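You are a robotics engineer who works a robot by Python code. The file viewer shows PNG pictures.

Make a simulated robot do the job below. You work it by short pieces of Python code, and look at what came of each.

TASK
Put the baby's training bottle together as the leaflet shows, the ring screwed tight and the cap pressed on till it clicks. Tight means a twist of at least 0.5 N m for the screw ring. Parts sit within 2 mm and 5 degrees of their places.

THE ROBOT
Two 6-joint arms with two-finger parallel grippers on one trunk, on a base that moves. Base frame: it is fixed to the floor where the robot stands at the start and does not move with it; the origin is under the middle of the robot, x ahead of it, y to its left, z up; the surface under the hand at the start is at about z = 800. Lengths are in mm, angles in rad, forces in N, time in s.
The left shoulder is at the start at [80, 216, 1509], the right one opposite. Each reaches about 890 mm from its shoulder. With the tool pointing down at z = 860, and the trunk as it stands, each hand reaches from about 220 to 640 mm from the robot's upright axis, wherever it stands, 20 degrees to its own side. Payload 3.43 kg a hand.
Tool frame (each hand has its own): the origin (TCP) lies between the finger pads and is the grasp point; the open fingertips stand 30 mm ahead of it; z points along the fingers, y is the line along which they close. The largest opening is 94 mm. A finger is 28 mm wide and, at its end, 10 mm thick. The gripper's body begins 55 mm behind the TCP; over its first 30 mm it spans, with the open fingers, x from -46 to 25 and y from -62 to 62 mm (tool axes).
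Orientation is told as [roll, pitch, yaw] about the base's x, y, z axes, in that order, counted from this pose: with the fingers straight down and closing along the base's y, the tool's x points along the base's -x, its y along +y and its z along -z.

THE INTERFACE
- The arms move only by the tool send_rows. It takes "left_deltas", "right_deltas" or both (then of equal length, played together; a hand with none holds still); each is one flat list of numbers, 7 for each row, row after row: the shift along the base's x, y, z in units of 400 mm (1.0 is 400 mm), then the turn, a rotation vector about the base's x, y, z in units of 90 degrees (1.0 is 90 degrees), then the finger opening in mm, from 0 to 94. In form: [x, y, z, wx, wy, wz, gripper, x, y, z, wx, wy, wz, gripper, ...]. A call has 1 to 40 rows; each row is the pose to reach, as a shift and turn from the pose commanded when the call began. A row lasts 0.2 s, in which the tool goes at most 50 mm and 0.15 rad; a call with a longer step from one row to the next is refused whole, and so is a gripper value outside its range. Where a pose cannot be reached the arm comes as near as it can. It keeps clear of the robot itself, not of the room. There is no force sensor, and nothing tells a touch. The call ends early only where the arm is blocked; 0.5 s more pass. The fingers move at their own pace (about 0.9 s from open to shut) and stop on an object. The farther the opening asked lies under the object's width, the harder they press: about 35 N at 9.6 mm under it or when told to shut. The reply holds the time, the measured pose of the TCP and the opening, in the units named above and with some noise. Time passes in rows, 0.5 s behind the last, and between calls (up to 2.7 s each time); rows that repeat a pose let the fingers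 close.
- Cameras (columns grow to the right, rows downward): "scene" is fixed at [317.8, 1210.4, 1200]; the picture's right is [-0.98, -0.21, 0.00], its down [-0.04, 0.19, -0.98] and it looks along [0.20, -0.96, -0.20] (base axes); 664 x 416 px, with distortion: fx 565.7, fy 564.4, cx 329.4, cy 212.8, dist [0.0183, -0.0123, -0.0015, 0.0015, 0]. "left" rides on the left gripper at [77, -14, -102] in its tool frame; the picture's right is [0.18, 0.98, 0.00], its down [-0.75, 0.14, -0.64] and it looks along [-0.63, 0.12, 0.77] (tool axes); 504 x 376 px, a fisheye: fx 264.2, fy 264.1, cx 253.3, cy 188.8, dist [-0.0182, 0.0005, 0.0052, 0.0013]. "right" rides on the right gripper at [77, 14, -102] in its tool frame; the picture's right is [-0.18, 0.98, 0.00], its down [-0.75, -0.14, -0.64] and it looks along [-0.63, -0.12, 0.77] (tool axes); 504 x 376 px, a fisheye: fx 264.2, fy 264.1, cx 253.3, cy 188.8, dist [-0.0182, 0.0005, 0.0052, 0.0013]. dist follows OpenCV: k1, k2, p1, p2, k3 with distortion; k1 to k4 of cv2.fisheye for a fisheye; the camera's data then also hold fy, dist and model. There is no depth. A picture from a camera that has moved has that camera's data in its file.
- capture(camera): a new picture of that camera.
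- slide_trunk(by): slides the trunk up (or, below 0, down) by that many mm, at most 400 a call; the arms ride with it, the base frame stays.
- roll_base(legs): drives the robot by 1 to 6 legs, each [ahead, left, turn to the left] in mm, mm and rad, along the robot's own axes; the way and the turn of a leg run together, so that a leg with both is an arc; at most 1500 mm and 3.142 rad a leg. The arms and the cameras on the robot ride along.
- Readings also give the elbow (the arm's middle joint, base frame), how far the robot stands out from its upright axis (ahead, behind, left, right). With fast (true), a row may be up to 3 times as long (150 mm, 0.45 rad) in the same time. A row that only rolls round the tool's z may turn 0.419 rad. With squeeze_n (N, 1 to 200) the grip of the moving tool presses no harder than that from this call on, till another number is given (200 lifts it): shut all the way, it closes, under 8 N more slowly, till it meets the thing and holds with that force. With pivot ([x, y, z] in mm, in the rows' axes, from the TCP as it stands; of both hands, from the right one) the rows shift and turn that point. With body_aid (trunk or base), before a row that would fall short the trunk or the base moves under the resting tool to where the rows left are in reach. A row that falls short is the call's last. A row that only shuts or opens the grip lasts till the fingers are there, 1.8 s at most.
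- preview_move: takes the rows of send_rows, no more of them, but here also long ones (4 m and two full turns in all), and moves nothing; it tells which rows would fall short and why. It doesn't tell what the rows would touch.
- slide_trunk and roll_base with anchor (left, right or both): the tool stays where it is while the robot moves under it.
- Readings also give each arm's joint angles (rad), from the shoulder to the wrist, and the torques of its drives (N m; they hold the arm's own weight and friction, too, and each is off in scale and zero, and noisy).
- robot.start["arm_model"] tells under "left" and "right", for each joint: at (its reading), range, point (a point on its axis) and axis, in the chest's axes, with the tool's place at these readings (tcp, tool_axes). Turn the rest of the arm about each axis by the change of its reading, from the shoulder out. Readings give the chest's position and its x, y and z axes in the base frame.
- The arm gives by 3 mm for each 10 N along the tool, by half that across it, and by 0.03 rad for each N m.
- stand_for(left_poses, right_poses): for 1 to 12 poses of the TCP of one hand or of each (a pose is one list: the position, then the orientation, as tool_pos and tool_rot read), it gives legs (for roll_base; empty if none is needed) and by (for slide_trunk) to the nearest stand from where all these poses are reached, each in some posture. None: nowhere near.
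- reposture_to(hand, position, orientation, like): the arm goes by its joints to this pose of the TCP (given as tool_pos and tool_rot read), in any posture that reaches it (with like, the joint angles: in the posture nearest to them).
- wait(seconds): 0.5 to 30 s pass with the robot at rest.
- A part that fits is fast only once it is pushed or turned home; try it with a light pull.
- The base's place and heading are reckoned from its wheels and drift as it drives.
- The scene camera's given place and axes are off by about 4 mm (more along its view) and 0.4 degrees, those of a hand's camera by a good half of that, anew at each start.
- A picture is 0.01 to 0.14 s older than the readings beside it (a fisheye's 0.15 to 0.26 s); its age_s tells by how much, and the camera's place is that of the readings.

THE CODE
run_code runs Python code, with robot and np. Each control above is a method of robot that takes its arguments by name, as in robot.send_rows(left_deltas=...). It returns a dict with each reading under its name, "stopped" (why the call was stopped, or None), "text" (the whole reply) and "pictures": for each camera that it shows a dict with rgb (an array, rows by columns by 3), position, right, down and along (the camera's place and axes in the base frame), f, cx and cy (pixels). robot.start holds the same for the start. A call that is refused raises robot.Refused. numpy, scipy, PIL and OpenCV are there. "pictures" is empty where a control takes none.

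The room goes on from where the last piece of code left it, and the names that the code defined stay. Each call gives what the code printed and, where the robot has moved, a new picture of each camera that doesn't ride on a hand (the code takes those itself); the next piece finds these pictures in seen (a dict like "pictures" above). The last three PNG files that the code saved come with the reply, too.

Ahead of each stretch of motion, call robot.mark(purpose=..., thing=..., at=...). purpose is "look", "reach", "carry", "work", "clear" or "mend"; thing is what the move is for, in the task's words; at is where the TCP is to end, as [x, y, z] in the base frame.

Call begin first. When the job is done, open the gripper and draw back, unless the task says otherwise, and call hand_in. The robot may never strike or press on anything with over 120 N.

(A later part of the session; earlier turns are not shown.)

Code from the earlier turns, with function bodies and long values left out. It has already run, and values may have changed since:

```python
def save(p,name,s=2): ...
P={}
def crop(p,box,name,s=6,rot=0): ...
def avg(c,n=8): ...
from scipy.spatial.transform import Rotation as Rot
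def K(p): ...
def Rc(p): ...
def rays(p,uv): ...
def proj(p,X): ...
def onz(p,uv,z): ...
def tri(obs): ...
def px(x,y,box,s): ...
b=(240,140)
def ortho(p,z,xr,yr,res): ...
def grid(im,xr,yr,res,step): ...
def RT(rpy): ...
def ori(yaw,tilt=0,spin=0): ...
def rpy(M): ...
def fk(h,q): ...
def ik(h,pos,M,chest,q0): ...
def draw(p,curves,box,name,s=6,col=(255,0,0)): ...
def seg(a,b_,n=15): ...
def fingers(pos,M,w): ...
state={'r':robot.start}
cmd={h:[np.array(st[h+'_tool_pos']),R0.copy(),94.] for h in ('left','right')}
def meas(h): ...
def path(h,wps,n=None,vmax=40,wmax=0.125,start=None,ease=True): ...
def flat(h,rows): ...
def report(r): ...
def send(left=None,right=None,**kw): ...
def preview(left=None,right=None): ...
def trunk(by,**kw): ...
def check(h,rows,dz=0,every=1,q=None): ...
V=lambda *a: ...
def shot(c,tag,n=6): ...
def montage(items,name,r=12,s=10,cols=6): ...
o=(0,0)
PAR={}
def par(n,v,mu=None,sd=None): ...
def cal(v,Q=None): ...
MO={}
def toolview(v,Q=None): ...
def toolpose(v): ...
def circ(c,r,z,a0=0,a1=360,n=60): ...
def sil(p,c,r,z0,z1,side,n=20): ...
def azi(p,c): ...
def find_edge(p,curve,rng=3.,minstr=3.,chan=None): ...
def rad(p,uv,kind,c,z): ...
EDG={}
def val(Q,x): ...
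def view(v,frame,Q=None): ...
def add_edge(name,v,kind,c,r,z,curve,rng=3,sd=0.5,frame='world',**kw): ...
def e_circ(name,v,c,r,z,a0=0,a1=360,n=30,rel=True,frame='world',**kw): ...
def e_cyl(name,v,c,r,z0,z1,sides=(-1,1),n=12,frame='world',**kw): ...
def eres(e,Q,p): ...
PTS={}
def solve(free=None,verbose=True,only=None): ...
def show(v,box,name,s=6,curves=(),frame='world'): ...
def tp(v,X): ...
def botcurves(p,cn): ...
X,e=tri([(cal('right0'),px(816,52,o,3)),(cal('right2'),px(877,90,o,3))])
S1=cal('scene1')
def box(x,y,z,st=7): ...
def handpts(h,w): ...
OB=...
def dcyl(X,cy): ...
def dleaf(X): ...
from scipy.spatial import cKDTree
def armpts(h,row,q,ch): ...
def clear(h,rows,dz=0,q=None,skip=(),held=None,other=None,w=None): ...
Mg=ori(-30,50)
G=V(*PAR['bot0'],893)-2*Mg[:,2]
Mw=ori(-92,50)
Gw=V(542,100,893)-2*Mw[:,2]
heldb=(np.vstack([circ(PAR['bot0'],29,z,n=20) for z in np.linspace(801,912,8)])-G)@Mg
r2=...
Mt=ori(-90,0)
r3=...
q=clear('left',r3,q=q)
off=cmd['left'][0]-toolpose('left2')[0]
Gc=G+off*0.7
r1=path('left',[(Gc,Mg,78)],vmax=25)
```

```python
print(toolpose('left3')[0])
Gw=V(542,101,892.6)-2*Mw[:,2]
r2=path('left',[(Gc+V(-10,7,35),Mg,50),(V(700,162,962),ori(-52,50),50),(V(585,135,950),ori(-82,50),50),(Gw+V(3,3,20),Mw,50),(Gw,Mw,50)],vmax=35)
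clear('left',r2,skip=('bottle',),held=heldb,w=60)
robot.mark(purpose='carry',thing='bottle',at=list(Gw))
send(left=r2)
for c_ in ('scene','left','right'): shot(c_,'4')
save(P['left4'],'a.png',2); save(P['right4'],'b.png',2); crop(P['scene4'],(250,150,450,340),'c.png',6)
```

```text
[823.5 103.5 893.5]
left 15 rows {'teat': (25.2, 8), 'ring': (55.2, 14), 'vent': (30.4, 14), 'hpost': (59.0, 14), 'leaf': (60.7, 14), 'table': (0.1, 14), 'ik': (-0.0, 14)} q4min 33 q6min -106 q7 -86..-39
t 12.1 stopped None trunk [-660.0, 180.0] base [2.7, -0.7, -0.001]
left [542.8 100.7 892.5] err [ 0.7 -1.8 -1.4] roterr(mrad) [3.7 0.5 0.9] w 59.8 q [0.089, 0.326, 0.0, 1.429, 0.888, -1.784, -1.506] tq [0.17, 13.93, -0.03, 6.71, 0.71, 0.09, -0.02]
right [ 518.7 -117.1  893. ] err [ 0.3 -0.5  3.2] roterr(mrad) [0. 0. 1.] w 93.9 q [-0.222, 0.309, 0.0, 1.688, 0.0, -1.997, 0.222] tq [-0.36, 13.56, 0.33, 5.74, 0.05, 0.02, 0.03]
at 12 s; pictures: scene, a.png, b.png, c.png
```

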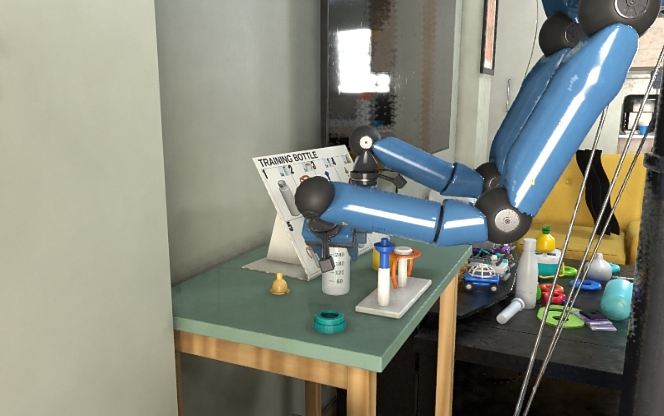

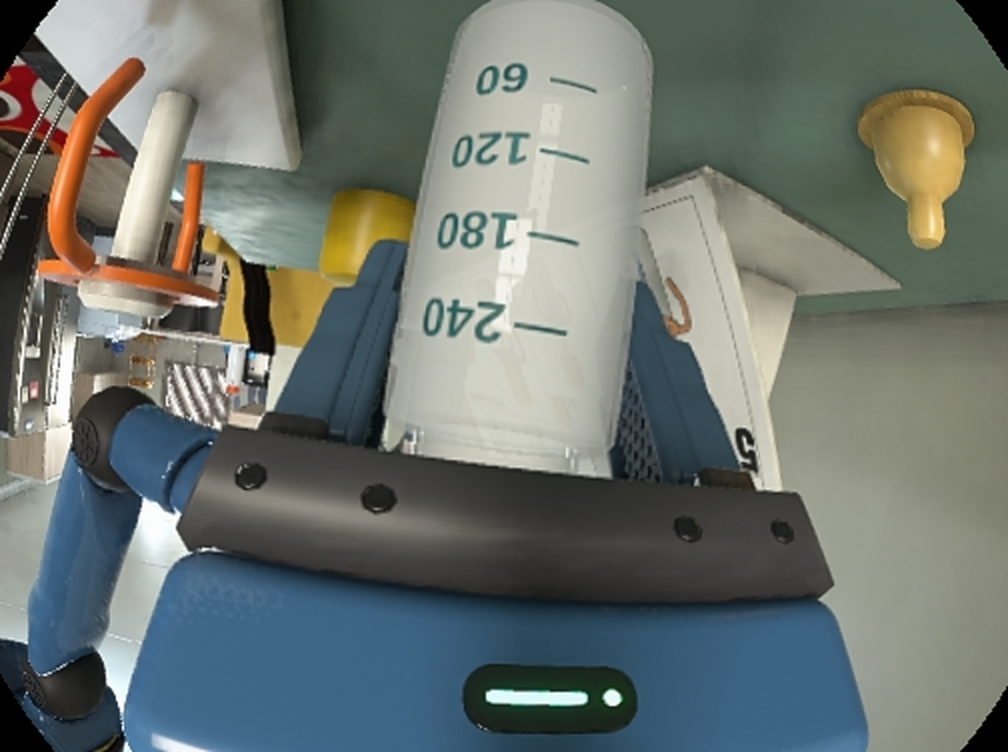

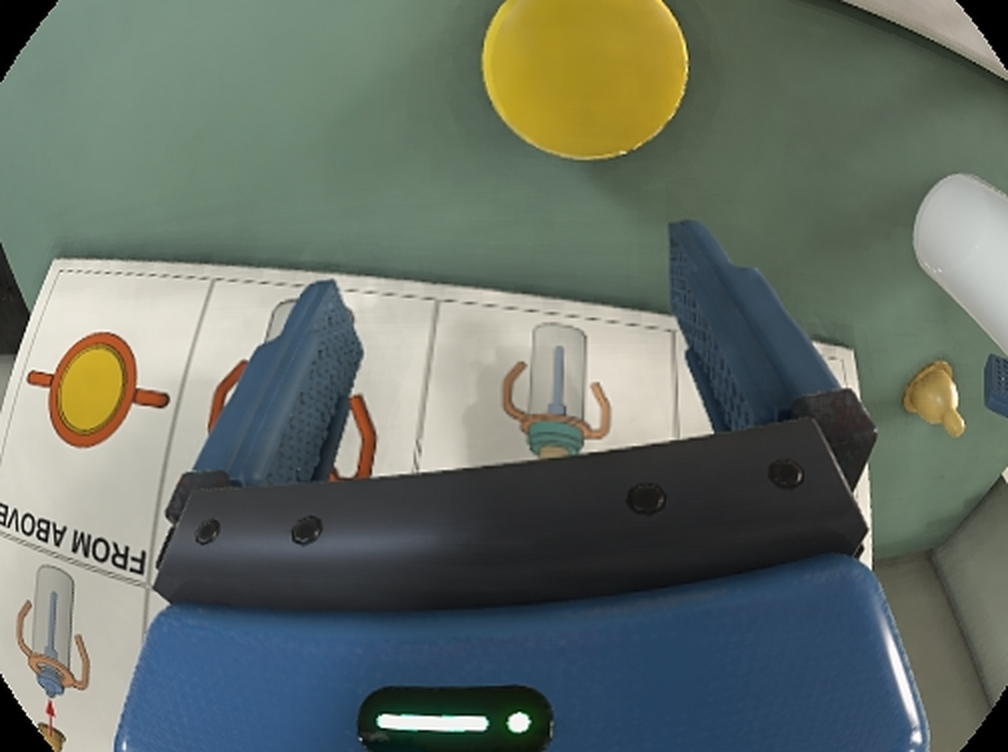

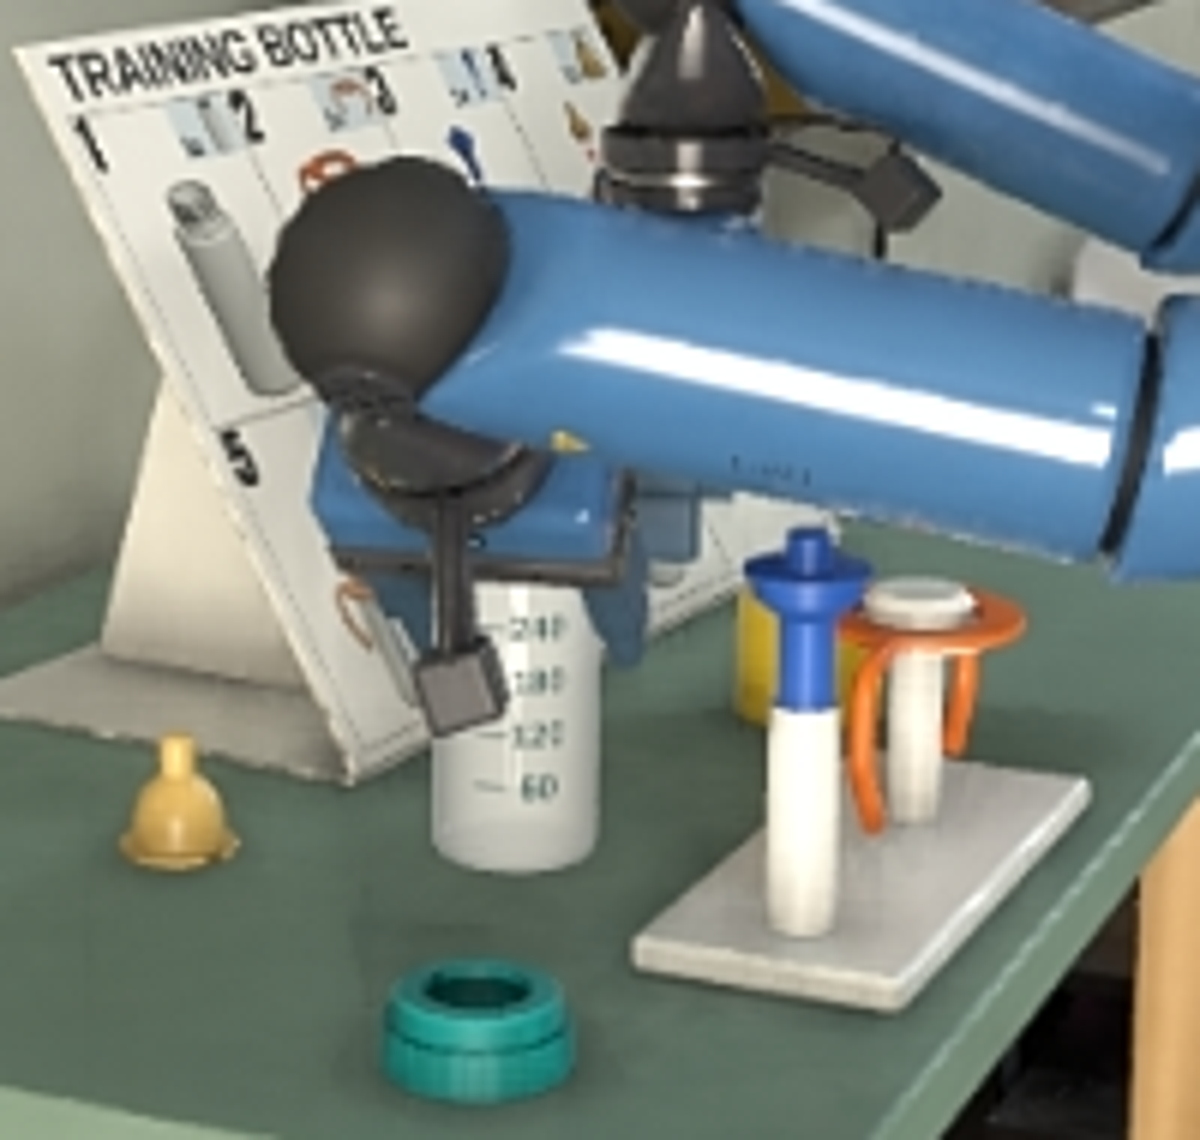

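```python
for v in ('left3','left4','right4'): par('v_'+v,np.zeros(6),sd=[1,1,1,.4,.4,.4])
for v in ('left3','left4','right4'):
    t,M=toolpose(v); t2,M2=P[v]['tools'][P[v]['cam']]; print(v,t,'world',t2-t,'tool',M2.T@(t2-t),1000*Rot.from_matrix(M.T@M2).as_rotvec())
def addpt(k,v,uv,sd=.7): PTS[k+v]=(v,'world','p_'+k,uv,sd)
addpt('foot','left3',px(232,78,o,2)); addpt('foot','left4',px(901,287,o,2)); addpt('BL','left4',px(708,167,o,2))
par('bot1',[542.5,99.5]); par('bot0b',PAR['bot0'])
for v,rg in (('left4',3),('scene4',2),('right4',3)):
    e_cyl('b1'+v,v,'bot1','rb',808,845,rng=rg)
e_cyl('b0left3','left3','bot0b','rb',808,860); 
e_circ('b1botr4','right4','bot1','rbb','zt',-50,50,12)
e_circ('b1bots4','scene4','bot1','rbb','zt',-50,50,12,rng=2)
par('teat0',PAR['p_tip'][:2]); par('rtf',[21.]); par('ztf',[802.5])
def teatc(p,cc,z0=800.5): return [circ(cc,PAR['rtf'][0],z0),circ(cc,PAR['rtf'][0],z0+2.5),sil(p,cc,5.5,z0+28,z0+40,1,5),sil(p,cc,5.5,z0+28,z0+40,-1,5),sil(p,cc,16,z0+3,z0+20,1,5),sil(p,cc,16,z0+3,z0+20,-1,5)]
show('left4',(410,25,504,135),'a.png',10,teatc(cal('left4'),PAR['teat0']))
show('right4',(430,70,504,230),'b.png',8,teatc(cal('right4'),PAR['teat0'])+botcurves(cal('right4'),'bot1'))
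show('left4',(0,0,180,170),'c.png',7,[circ((408,60),34,905)])
```

```text
left3 [823.5 103.5 893.5] world [-1.6  0.2 -0.7] tool [ 1.5 -0.7 -0.7] [-0.4 -1.1  0.9]
left4 [543.9  99.5 894.1] world [-1.1  1.2 -1.6] tool [ 2.  -1.1  0.1] [-1.3 -1.   1.9]
right4 [ 520.4 -117.   893.6] world [-1.7 -0.1 -0.6] tool [ 1.7 -0.1  0.6] [-0.3 -1.2 -1. ]
no edge b1left41
at 12 s; pictures: a.png, b.png, c.png
```

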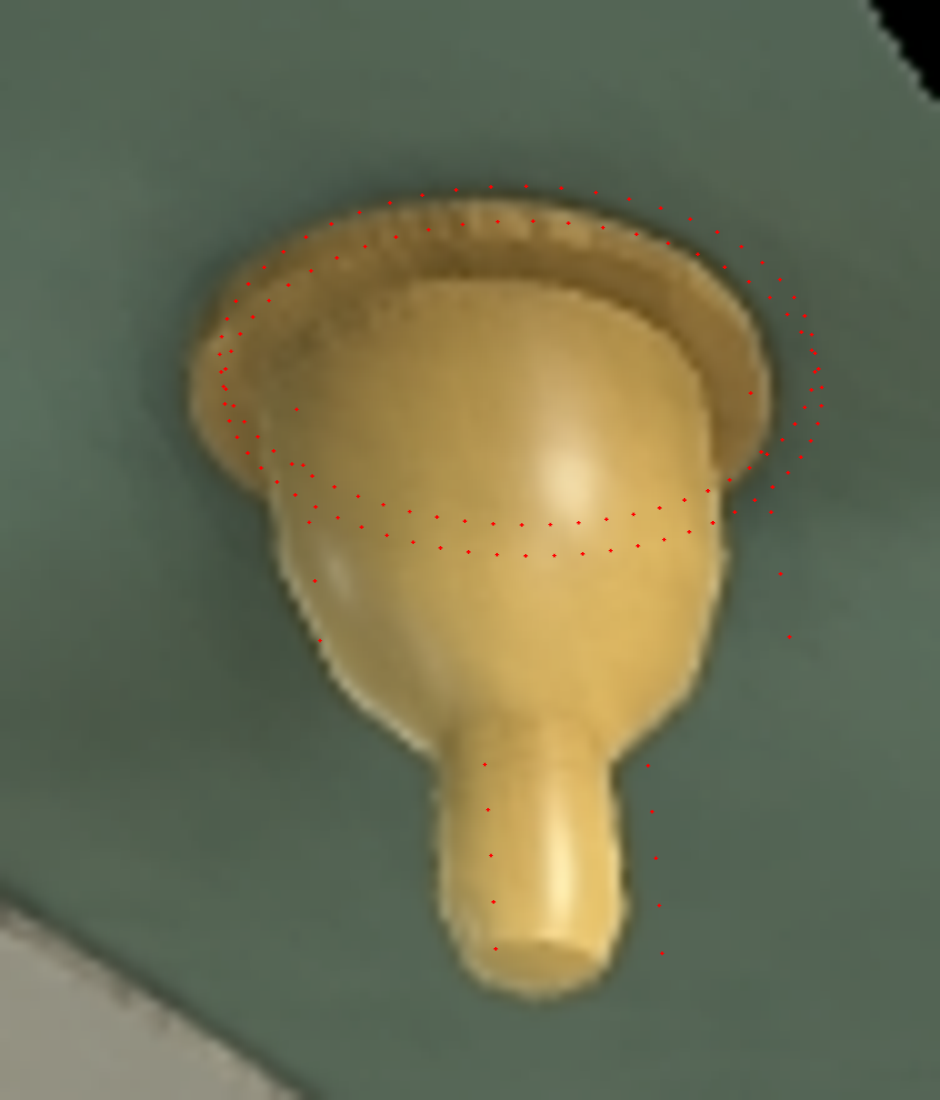

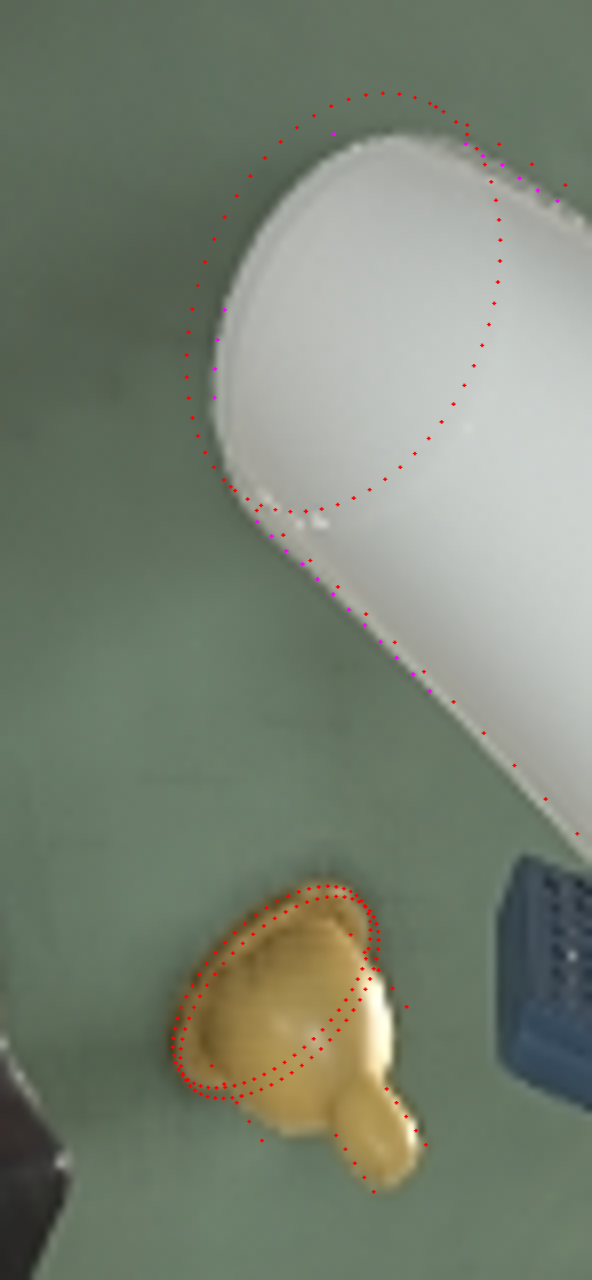

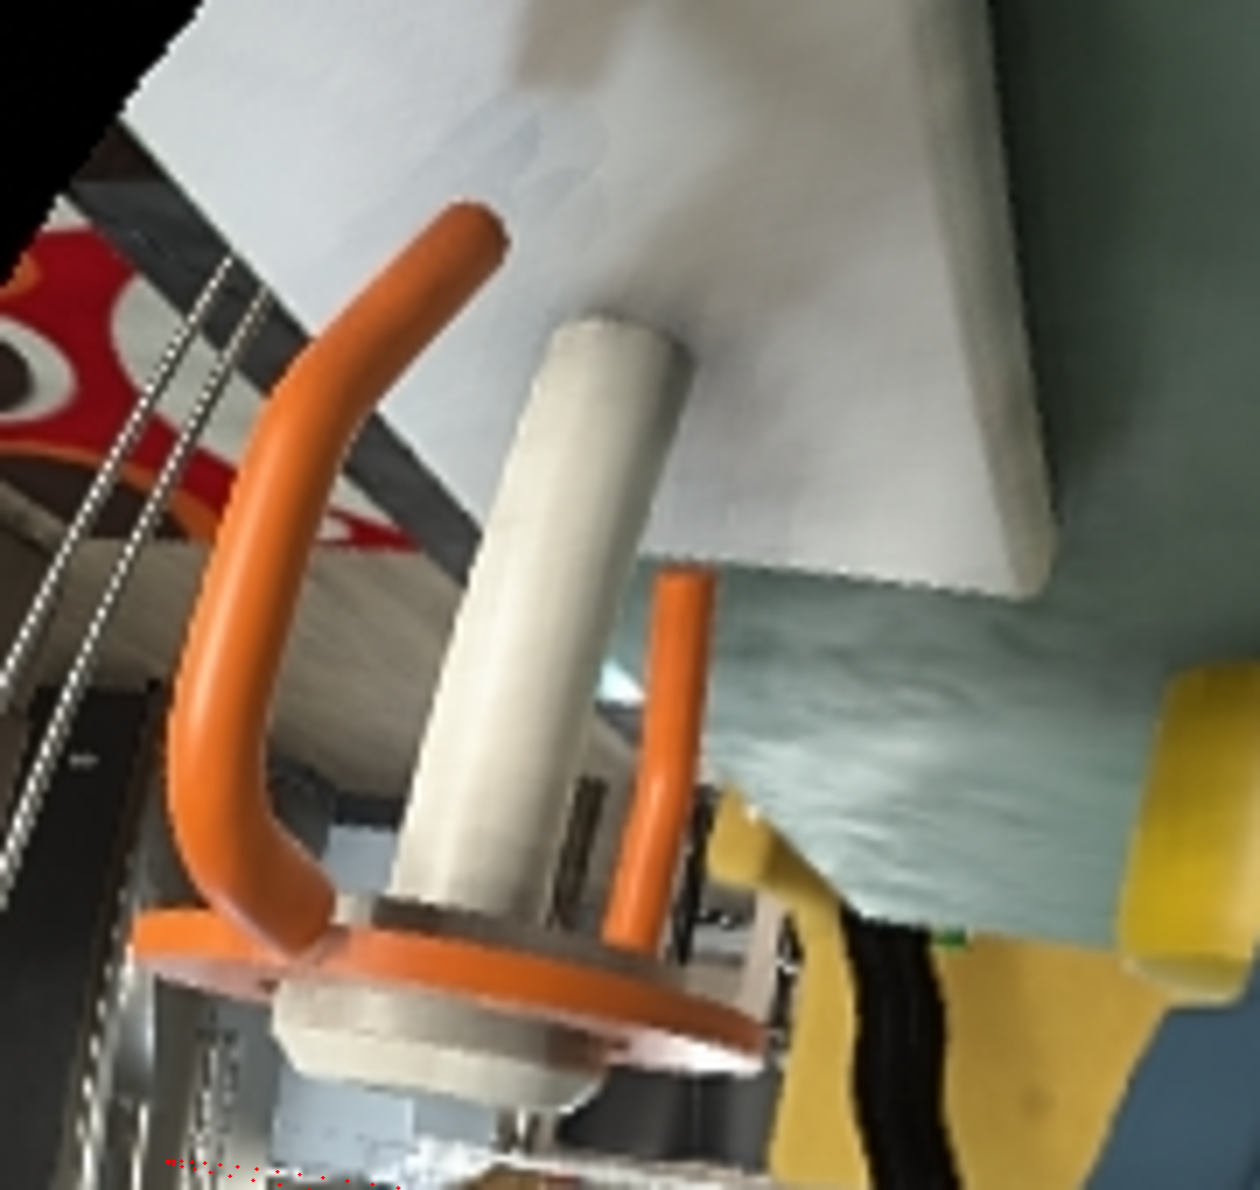

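```python
for i in range(3):
    r=robot.preview_move(left_deltas=[0,0,0,0,0,0,50]); print({k:v for k,v in r.items() if k not in('pictures',)} if i==0 else r.get('left_tool_pos'))
r=robot.capture(camera='left'); print(r['pictures']['left']['position'], P['left4']['position'],r['taken'])
def fuse(v,wr=0.6,others=()):
    p=P[v]; h=p['cam']
    if 'raw' not in p: p['raw']=toolpose(v)
    t,M=p['raw']; t2,M2=p['tools'][h]
    ts=[t*(1-wr)+t2*wr]; Ms=[Rot.from_matrix([M,M2]).mean().as_matrix()]
    for v2 in others:
        a,b_=P[v2].get('raw') or toolpose(v2); a2,b2=P[v2]['tools'][h]; ts.append(a*(1-wr)+a2*wr); Ms.append(Rot.from_matrix([b_,b2]).mean().as_matrix())
    t=np.mean(ts,0); M=Rot.from_matrix(Ms).mean().as_matrix()
    p['position']=t+M@MO[h][0]; p['right'],p['down'],p['along']=(M@MO[h][1]).T
    par('v_'+v,np.zeros(6),sd=[1,1,1,.5,.5,.5])
for v in ('left0','left1','left2','left3','left4','right0'): fuse(v)
fuse('right2',others=['right4']); fuse('right4',others=['right2'])
PTS['sf1']=('scene0','world',tp('left0',(0,57,29.5)),px(234,950,(270,120),7),.7)
PTS['sf2']=('scene0','world',tp('left0',(13.5,-47,29.5)),px(408,833,(270,120),7),.7)
PTS['sf3']=('scene0','world',tp('right0',(0,57,29.5)),px(640,341,(270,120),7),.7)
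PTS['sf4']=('scene1','world',tp('left1',(13.5,54,29.5)),px(176,552,(180,70),7),.8)
PTS['sf5']=('scene1','world',tp('left1',(13.5,-52,29.5)),px(465,528,(180,70),7),.8)
addpt('tip','left4',px(538,968,(410,25),10),.5)
PTS['tipscene1']=('scene1','world','p_tip',px(235,795,b,6),.7)
PTS['tipright2']=('right2','world','p_tip',px(400,1165,(430,70),8),1.)
PTS['tipright0']=('right0','world','p_tip',np.array(px(1251,413,o,3))+[0,.5],1.)
PTS['tipleft0']=('left0','world','p_tip',np.array(px(198,478,o,3))+[-.7,.7],1.)
EDG.pop('b1botr4',None)
solve(free=[n for n in PAR if n not in('cap0','rc','hc','hsh','teat0','rtf','ztf')],verbose=False)
par('teat0',PAR['p_tip'][:2]); par('rtf',[20.5]); par('rnip',[6.]); par('ztip',[PAR['p_tip'][2]])
PAR.pop('p_tip')
for k in list(PTS):
    if k.startswith('tip'): v=PTS[k]; PTS[k]=(v[0],v[1],lambda Q:np.r_[Q['teat0'],Q['ztip']],v[3],v[4])
e_circ('tf_l4','left4','teat0','rtf','zt',-75,75,20)
e_cyl('tn_l4','left4','teat0','rnip',829,835,n=5)
e_cyl('tn_r4','right4','teat0','rnip',831,835,n=3,rng=2)
e_cyl('tn_s1','scene1','teat0','rnip',829,836,n=4,rng=1.5)
e_circ('tf_r4','right4','teat0','rtf','zt',-70,70,12,rng=2)
e_circ('tf_l0','left0','teat0','rtf','zt',-70,70,12,rng=2)
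for v,rg in (('left4',3),('scene4',2),('right4',4)): e_cyl('b1'+v,v,'bot1','rb',808,845,rng=rg)
e_circ('b1botr4','right4','bot1','rbb','zt',-50,50,12,rng=4)
# cap
PAR['cap0'][:]=[462,-86]; PAR['rc'][:]=28.5; PAR['hc'][:]=843
e_circ('cap_r2','right2','cap0','rc','hc',60,300,30,rng=5); e_circ('cap_r0','right0','cap0','rc','hc',60,300,30,rng=3)
e_cyl('cap_l4','left4','cap0','rc',806,835,sides=(-1,),rng=4,n=8); e_cyl('cap_s','scene1','cap0','rc',806,835,sides=(1,),rng=2,n=8)
solve(free=[n for n in PAR if n not in('hsh','ztf')])
show('left4',(140,80,230,160),'a.png',10,[circ(PAR['cap0'],PAR['rc'][0],z) for z in (800.5,PAR['hc'][0])])
show('scene4',(260,220,440,340),'b.png',8,[circ(PAR['cap0'],PAR['rc'][0],z) for z in (800.5,PAR['hc'][0])]+teatc(cal('scene4'),PAR['teat0'])+botcurves(cal('scene4'),'bot1'))
```

```text
{'stopped': None, 'text': 'every row is in reach', 'every row is in reach': ''}
None
None
[534.2 227.5 901.3] [534.2 227.5 901.3] 
  edge b0neck1 4 med -0.15 sd 0.65
  edge b1right4-1 6 med 0.42 sd 0.75
  edge tf_l4 20 med 0.20 sd 0.82
  edge tn_s1-1 4 med -0.43 sd 0.05
  edge tf_r4 12 med -0.13 sd 0.61
  edge cap_s1 7 med 1.06 sd 1.27
c_scene [-4.9 -1.5 -3.6 -4.5  1.7  1.2] +- [2.  2.  2.  2.3 2.2 2.7]
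c_left [-0.2  2.1 -0.7 -0.6 -1.6 -4. ] +- [2.4 1.9 1.2 0.3 0.7 0.6]
c_right [-0.3  0.5 -0.8  0.9 -0.1  2.7] +- [2.3 2.  1.5 0.3 0.7 0.6]
p_BL [615.3  52.7 801.7] +- [0.7 0.9 0.9]
p_BR [ 476.8 -349.4  802.6] +- [1.2 3.4 3.4]
p_TL [ 753.2    9.6 1066. ] +- [3.  4.8 1.8]
p_TR [ 617.1 -393.7 1065.3] +- [3.  5.7 2. ]
p_foot [795.1  -9.6 802.2] +- [2.  2.7 1.7]
p_ring [516.3 290.3 821.8] +- [0.9 0.9 1.3]
fing [14.2 13.  29.5 47.6] +- [0.6 0.9 0.7 0.3]
scr [ 25.  -64.1  39.1  21.5] +- [0.9 0.8 0.6 0.3]
zt [800.1] +- [0.8]
bot0 [820.6 105.9] +- [0.8 0.7]
rb [28.8] +- [0.1]
rn [21.1] +- [0.2]
hb [932.] +- [0.7]
rbb [26.2] +- [0.5]
cap0 [460.6 -84.2] +- [0.6 0.6]
rc [28.] +- [0.4]
hc [847.] +- [2.4]
bot1 [543.8 102.6] +- [0.4 0.6]
bot0b [821.  104.8] +- [0.9 0.6]
teat0 [658.5 128.4] +- [0.5 0.6]
rtf [20.4] +- [0.4]
rnip [6.] +- [0.1]
ztip [840.6] +- [0.8]
at 12 s; pictures: scene, a.png, b.png
```

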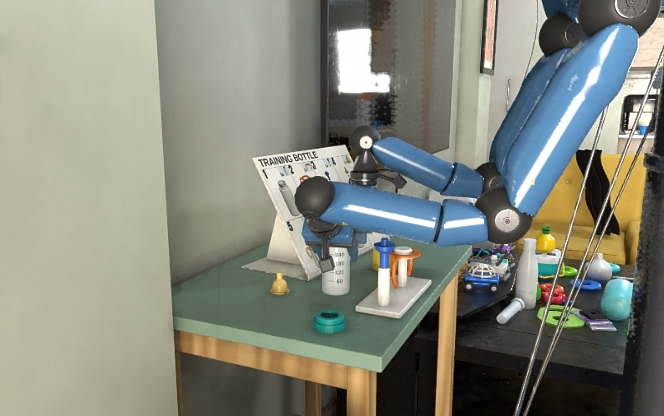

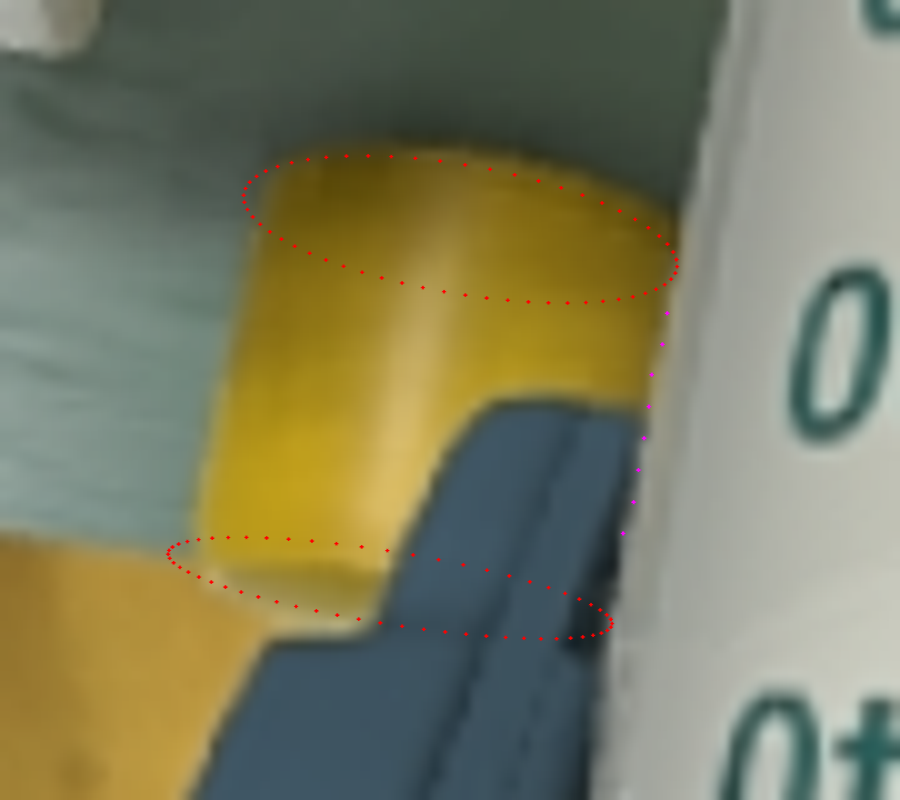

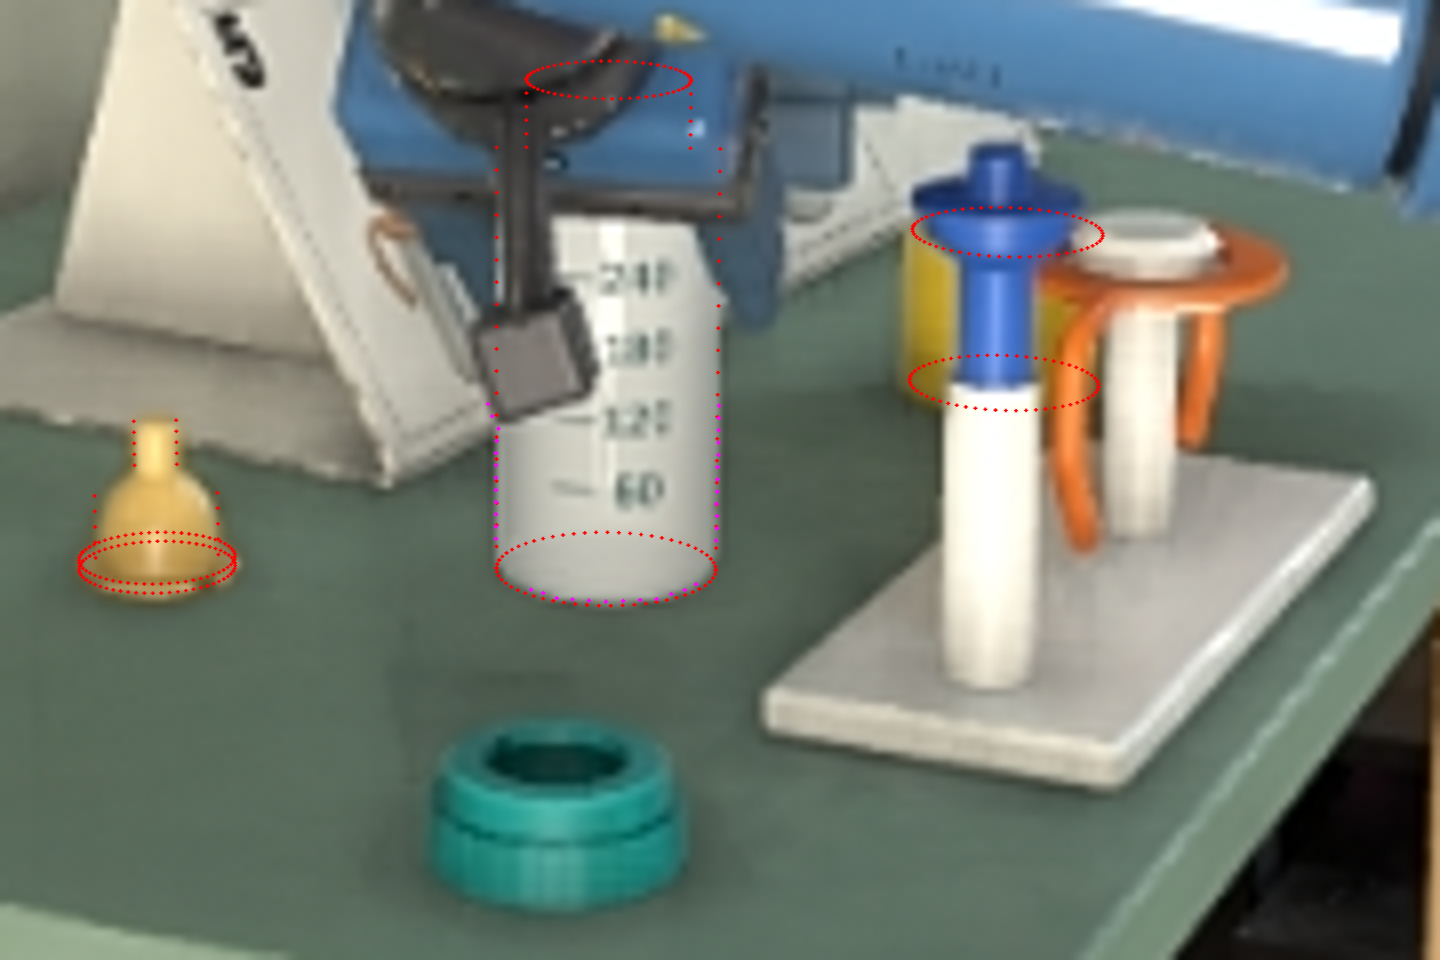

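```python
EDG.pop('cap_l4-1',None); EDG.pop('cap_s1',None)
e_cyl('cap_l4','left4','cap0','rc',806,835,sides=(1,),rng=4,n=8); e_cyl('cap_s','scene1','cap0','rc',806,835,sides=(-1,),rng=2.5,n=8)
PTS['tipleft4']=PTS['tipleft4'][:4]+(.5,)
L4=cal('left4'); S4=cal('scene4'); b4=(260,220)
for nm,u1,u2 in (('tipN',px(1085,543,b4,8),px(484,228,o,7)),('tipF',px(1193,442,b4,8),px(686,572,o,7)),('head',px(1145,230,b4,8),px(430,1085,o,7)),('base',px(1138,530,b4,8),px(620,345,o,7))):
    print(nm,tri([(S4,u1),(L4,u2)]))
X=tri([(S4,px(1145,230,b4,8)),(L4,px(430,1085,o,7))])[0]
par('hp',X[:2]); par('rhp',[10.]); par('rh',[35.]); par('zh0',[885.]); par('zh1',[889.]); par('rhead',[20.5])
def hcurves(p,cc): return [circ(cc,PAR['rh'][0],PAR['zh0'][0]),circ(cc,PAR['rh'][0],PAR['zh1'][0]),circ(cc,PAR['rhead'][0],PAR['zh1'][0]+4),sil(p,cc,PAR['rhp'][0],810,875,1),sil(p,cc,PAR['rhp'][0],810,875,-1)]
show('left4',(0,0,180,170),'a.png',7,hcurves(L4,PAR['hp']))
show('scene1',(365,230,435,315),'b.png',14,hcurves(S4,PAR['hp']))
```

```text
tipN (array([418. , 112.5, 819.4]), [array([-0. ,  0.1]), array([-0.2,  0.4])])
tipF (array([397.1,  27. , 820.7]), [array([-0. ,  0.2]), array([-0.1,  0.4])])
head (array([408.3,  71.9, 892.1]), [array([-0. , -0.1]), array([-0.1, -0.4])])
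base (array([407.8,  72.1, 810.3]), [array([-0. ,  0.1]), array([-0. ,  0.1])])
at 12 s; pictures: a.png, b.png
```

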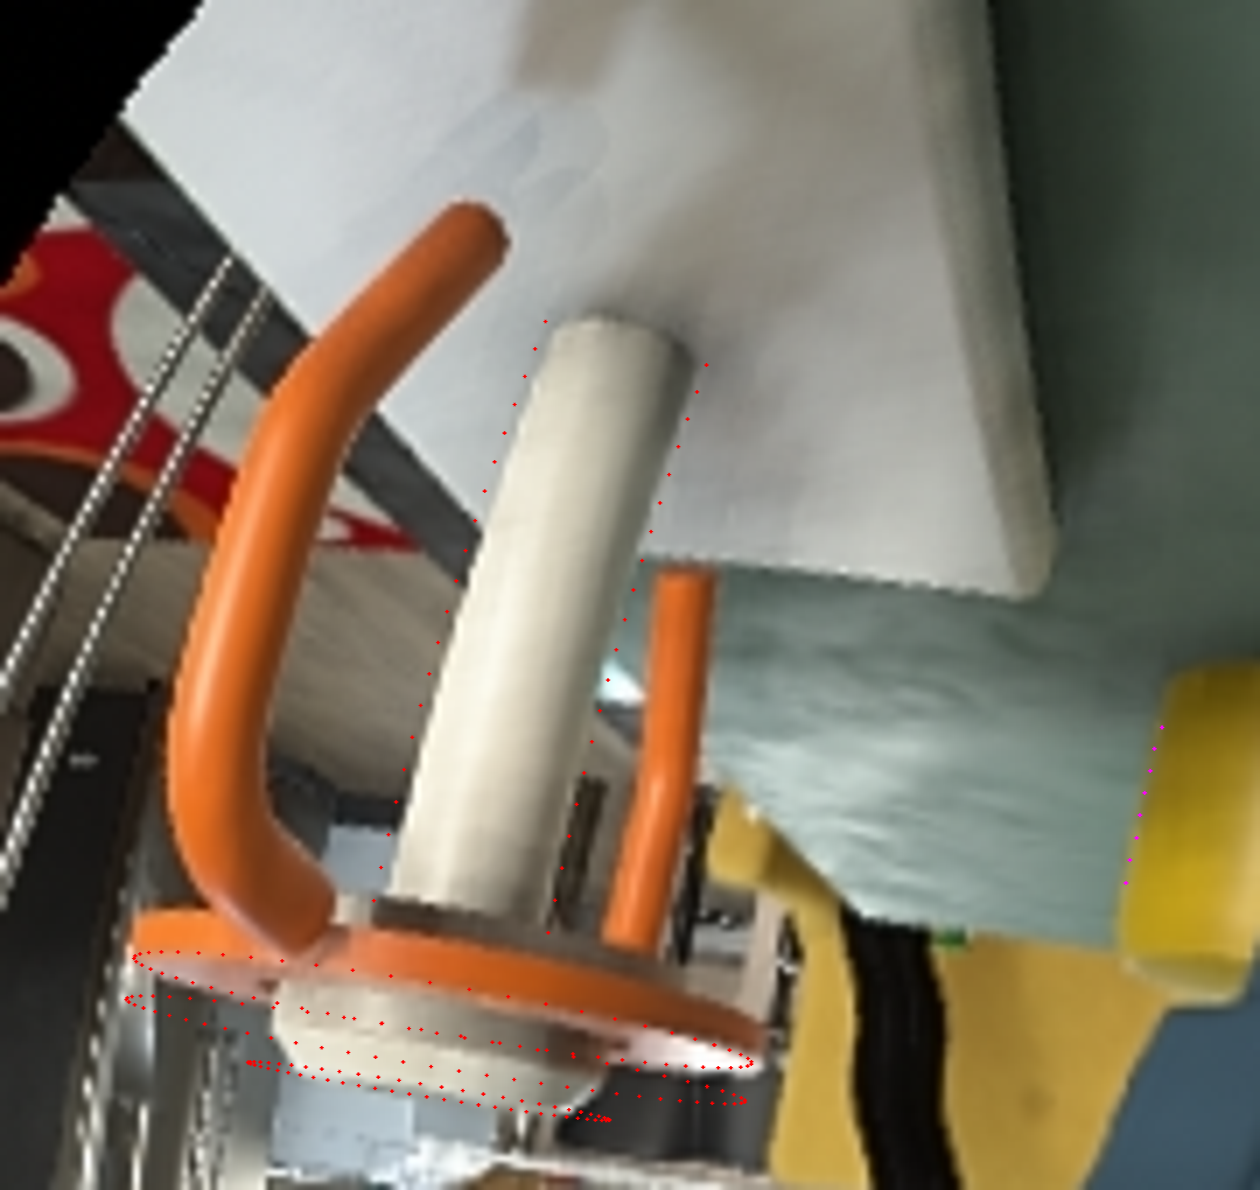

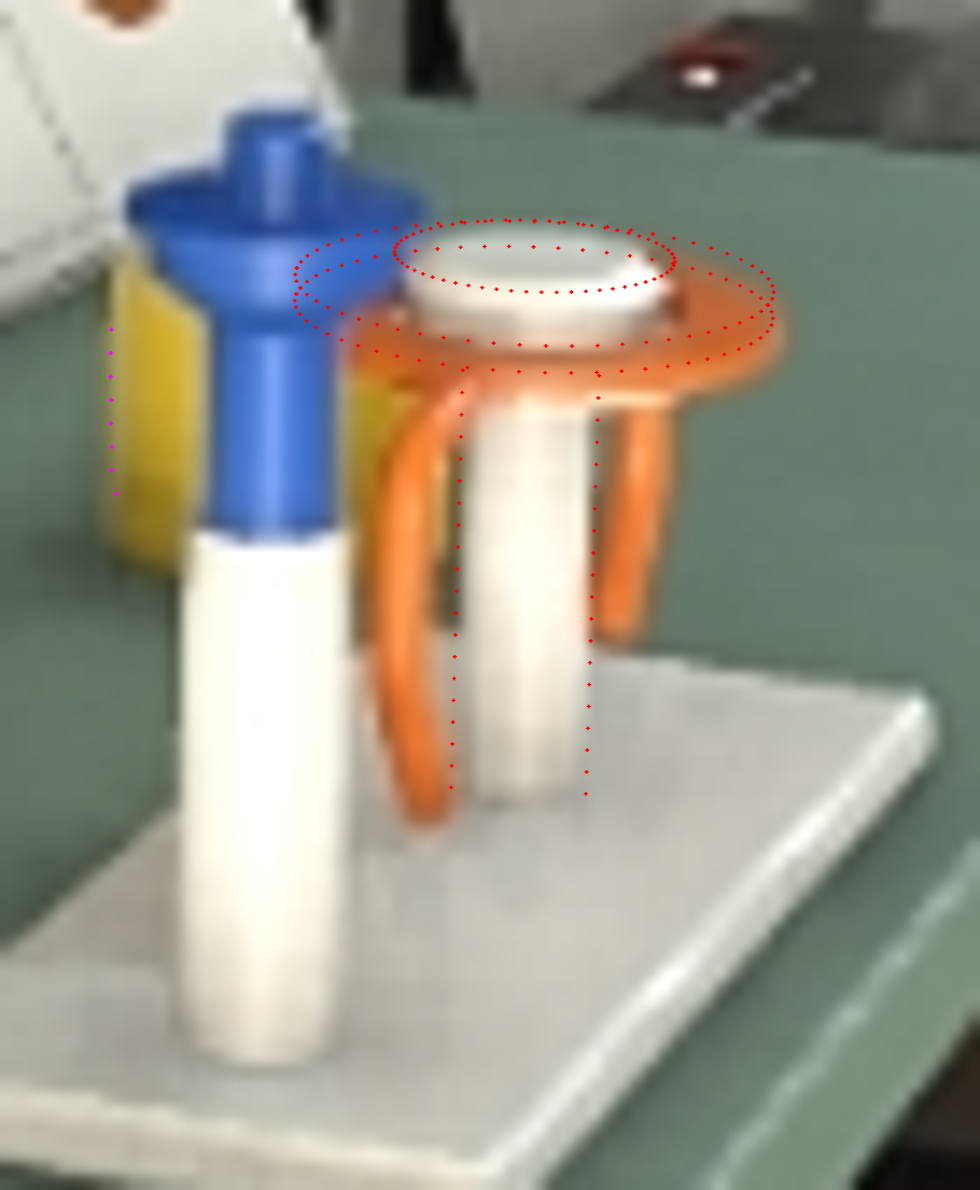

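```python
PAR['zh0'][:]=881;PAR['zh1'][:]=885;PAR['rh'][:]=35.5;PAR['rhp'][:]=8.7
e_cyl('hp_l4','left4','hp','rhp',814,872,n=10); e_cyl('hp_s','scene1','hp','rhp',820,860,n=8,rng=1.5,sides=(-1,))
FIX=('hsh','ztf','rh','zh0','zh1','rhead')
solve(free=[n for n in PAR if n not in FIX])
def handpts(h,w):
    sg=-1 if h=='left' else 1; out=[]
    for s_ in (-1,1):
        for bx in (box((-14,14),(w/2,w/2+10),(0,30),5),box((-14,14),(w/2,w/2+15),(-70,0),5)): out.append(bx*[1,s_,1])
    nf=sum(map(len,out))
    cube=box((-12,12),(-12,12),(-24,1),6)@MO[h][1].T+MO[h][0]
    out+=[box((-25,25),(-55,55),(-105,-55)),box((-46,-25),(-40,40),(-105,-55)),cube,seg([33,sg*5,-132],[80,sg*14,-118])]
    for z in (-110,-135,-170): out.append(circ((0,0),35,z,n=16))
    u=np.random.RandomState(0).randn(150,3); out.append(u/np.linalg.norm(u,axis=1)[:,None]*42+[0,0,-205])
    return np.vstack(out),nf
B=PAR['bot1']; T0=PAR['teat0']
OB['bottle']=[(*B,30,800,912),(*B,22.5,912,933)]; OB['teat']=[(*T0,21,800,803),(*T0,16,800,824),(*T0,6,824,841)]
OB['vent']=[(434,180,22,905,938),(434,180,13,800,905)]; OB['hpost']=[(408,70,36,878,893),(420,118,12,815,880),(396,22,12,815,880)]
Mt=ori(-90,0)
op=[[cmd['left'][0],cmd['left'][1],90]]
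r3=path('left',[(Gw+V(3,62,25),ori(-92,42),90),(V(610,175,925),ori(-91,22),65),(V(T0[0],T0[1]+1,886),Mt,36)],start=op[0])
clear('left',r3); preview(left=op+r3)
```

```text
edge b0neck1 4 med -0.16 sd 0.65
  edge b1right4-1 6 med 0.26 sd 0.75
  edge tf_l4 20 med 0.18 sd 0.79
  edge tn_s11 4 med -0.41 sd 0.11
  edge tf_r4 12 med -0.15 sd 0.62
  edge hp_l41 10 med -0.04 sd 0.80
c_scene [-3.6 -0.9 -3.5 -5.   2.6  1.2] +- [2.  2.  2.  2.3 2.3 2.8]
c_left [ 0.6 -1.3 -0.4 -0.3 -1.  -3.5] +- [2.3 1.9 1.2 0.3 0.7 0.6]
c_right [-1.3  2.7 -1.8  0.7  0.5  3.2] +- [2.3 2.1 1.5 0.3 0.7 0.6]
p_BL [615.3  52.3 802.3] +- [0.7 0.8 0.9]
p_BR [ 478.7 -349.6  802.4] +- [1.2 3.4 3.4]
p_TL [ 752.8    9.9 1066.7] +- [3.  4.8 1.8]
p_TR [ 615.8 -388.6 1067.1] +- [2.9 5.5 2. ]
p_foot [795.6 -11.2 802.2] +- [2.  2.6 1.6]
p_ring [516.6 290.1 822.2] +- [0.9 0.9 1.3]
fing [13.5 13.7 29.4 47.5] +- [0.6 0.9 0.7 0.3]
scr [ 24.8 -64.5  38.7  21.2] +- [0.9 0.8 0.6 0.3]
zt [800.7] +- [0.8]
bot0 [820.6 105.3] +- [0.9 0.7]
rb [28.8] +- [0.1]
rn [21.1] +- [0.2]
hb [932.5] +- [0.7]
rbb [26.3] +- [0.5]
cap0 [462.4 -84.1] +- [0.6 0.5]
rc [28.1] +- [0.4]
hc [845.1] +- [2.2]
bot1 [543.6 102.4] +- [0.4 0.7]
bot0b [821.5 104.4] +- [0.9 0.6]
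teat0 [658.2 128.2] +- [0.5 0.6]
rtf [20.2] +- [0.4]
rnip [6.] +- [0.1]
ztip [841.3] +- [0.8]
hp [407.2  71.1] +- [0.8 1.2]
rhp [9.1] +- [0.2]
left 11 rows {'bottle': (12.9, 1), 'teat': (19.3, 10), 'vent': (28.1, 1), 'hpost': (42.8, 0), 'leaf': (54.3, 10), 'table': (55.5, 10), 'ik': (-0.0, 10)} q4min 58 q6min -113 q7 -87..-81
12 rows: every row is in reach
at 12 s; pictures: scene
```

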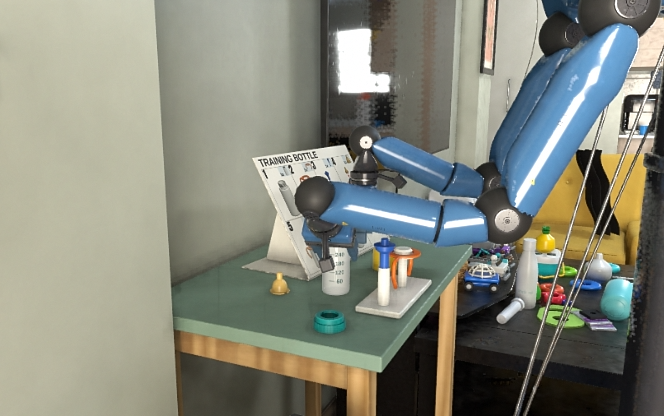

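```python
robot.mark(purpose='reach',thing='teat',at=[float(T0[0]),float(T0[1]),860])
send(left=op+r3)
for c_ in ('scene','left','right'): shot(c_,'5')
fuse('left5'); fuse('right5',others=['right2','right4'])
show('left5',(0,0,504,376),'a.png',3,teatc(cal('left5'),PAR['teat0'])+botcurves(cal('left5'),'bot1'))
show('scene5',(250,190,430,330),'b.png',7,botcurves(cal('scene5'),'bot1'))
```

```text
t 16.0 stopped None trunk [-660.0, 180.0] base [2.7, -0.7, -0.001]
left [657.9 126.2 884.4] err [-0.3 -3.  -1.6] roterr(mrad) [ 1.   1.  -4.2] w 36.3 q [-0.154, 0.714, 0.0, 0.988, -0.002, -1.702, -1.421] tq [0.1, 19.38, 0.56, 7.31, -0.09, -0.07, 0.02]
right [ 518.5 -116.8  893. ] err [ 0.1 -0.2  3.2] roterr(mrad) [0. 0. 1.] w 93.9 q [-0.223, 0.309, 0.0, 1.686, 0.0, -1.997, 0.223] tq [-0.28, 13.7, 0.17, 5.91, 0.05, 0.03, 0.04]
at 16 s; pictures: scene, a.png, b.png
```

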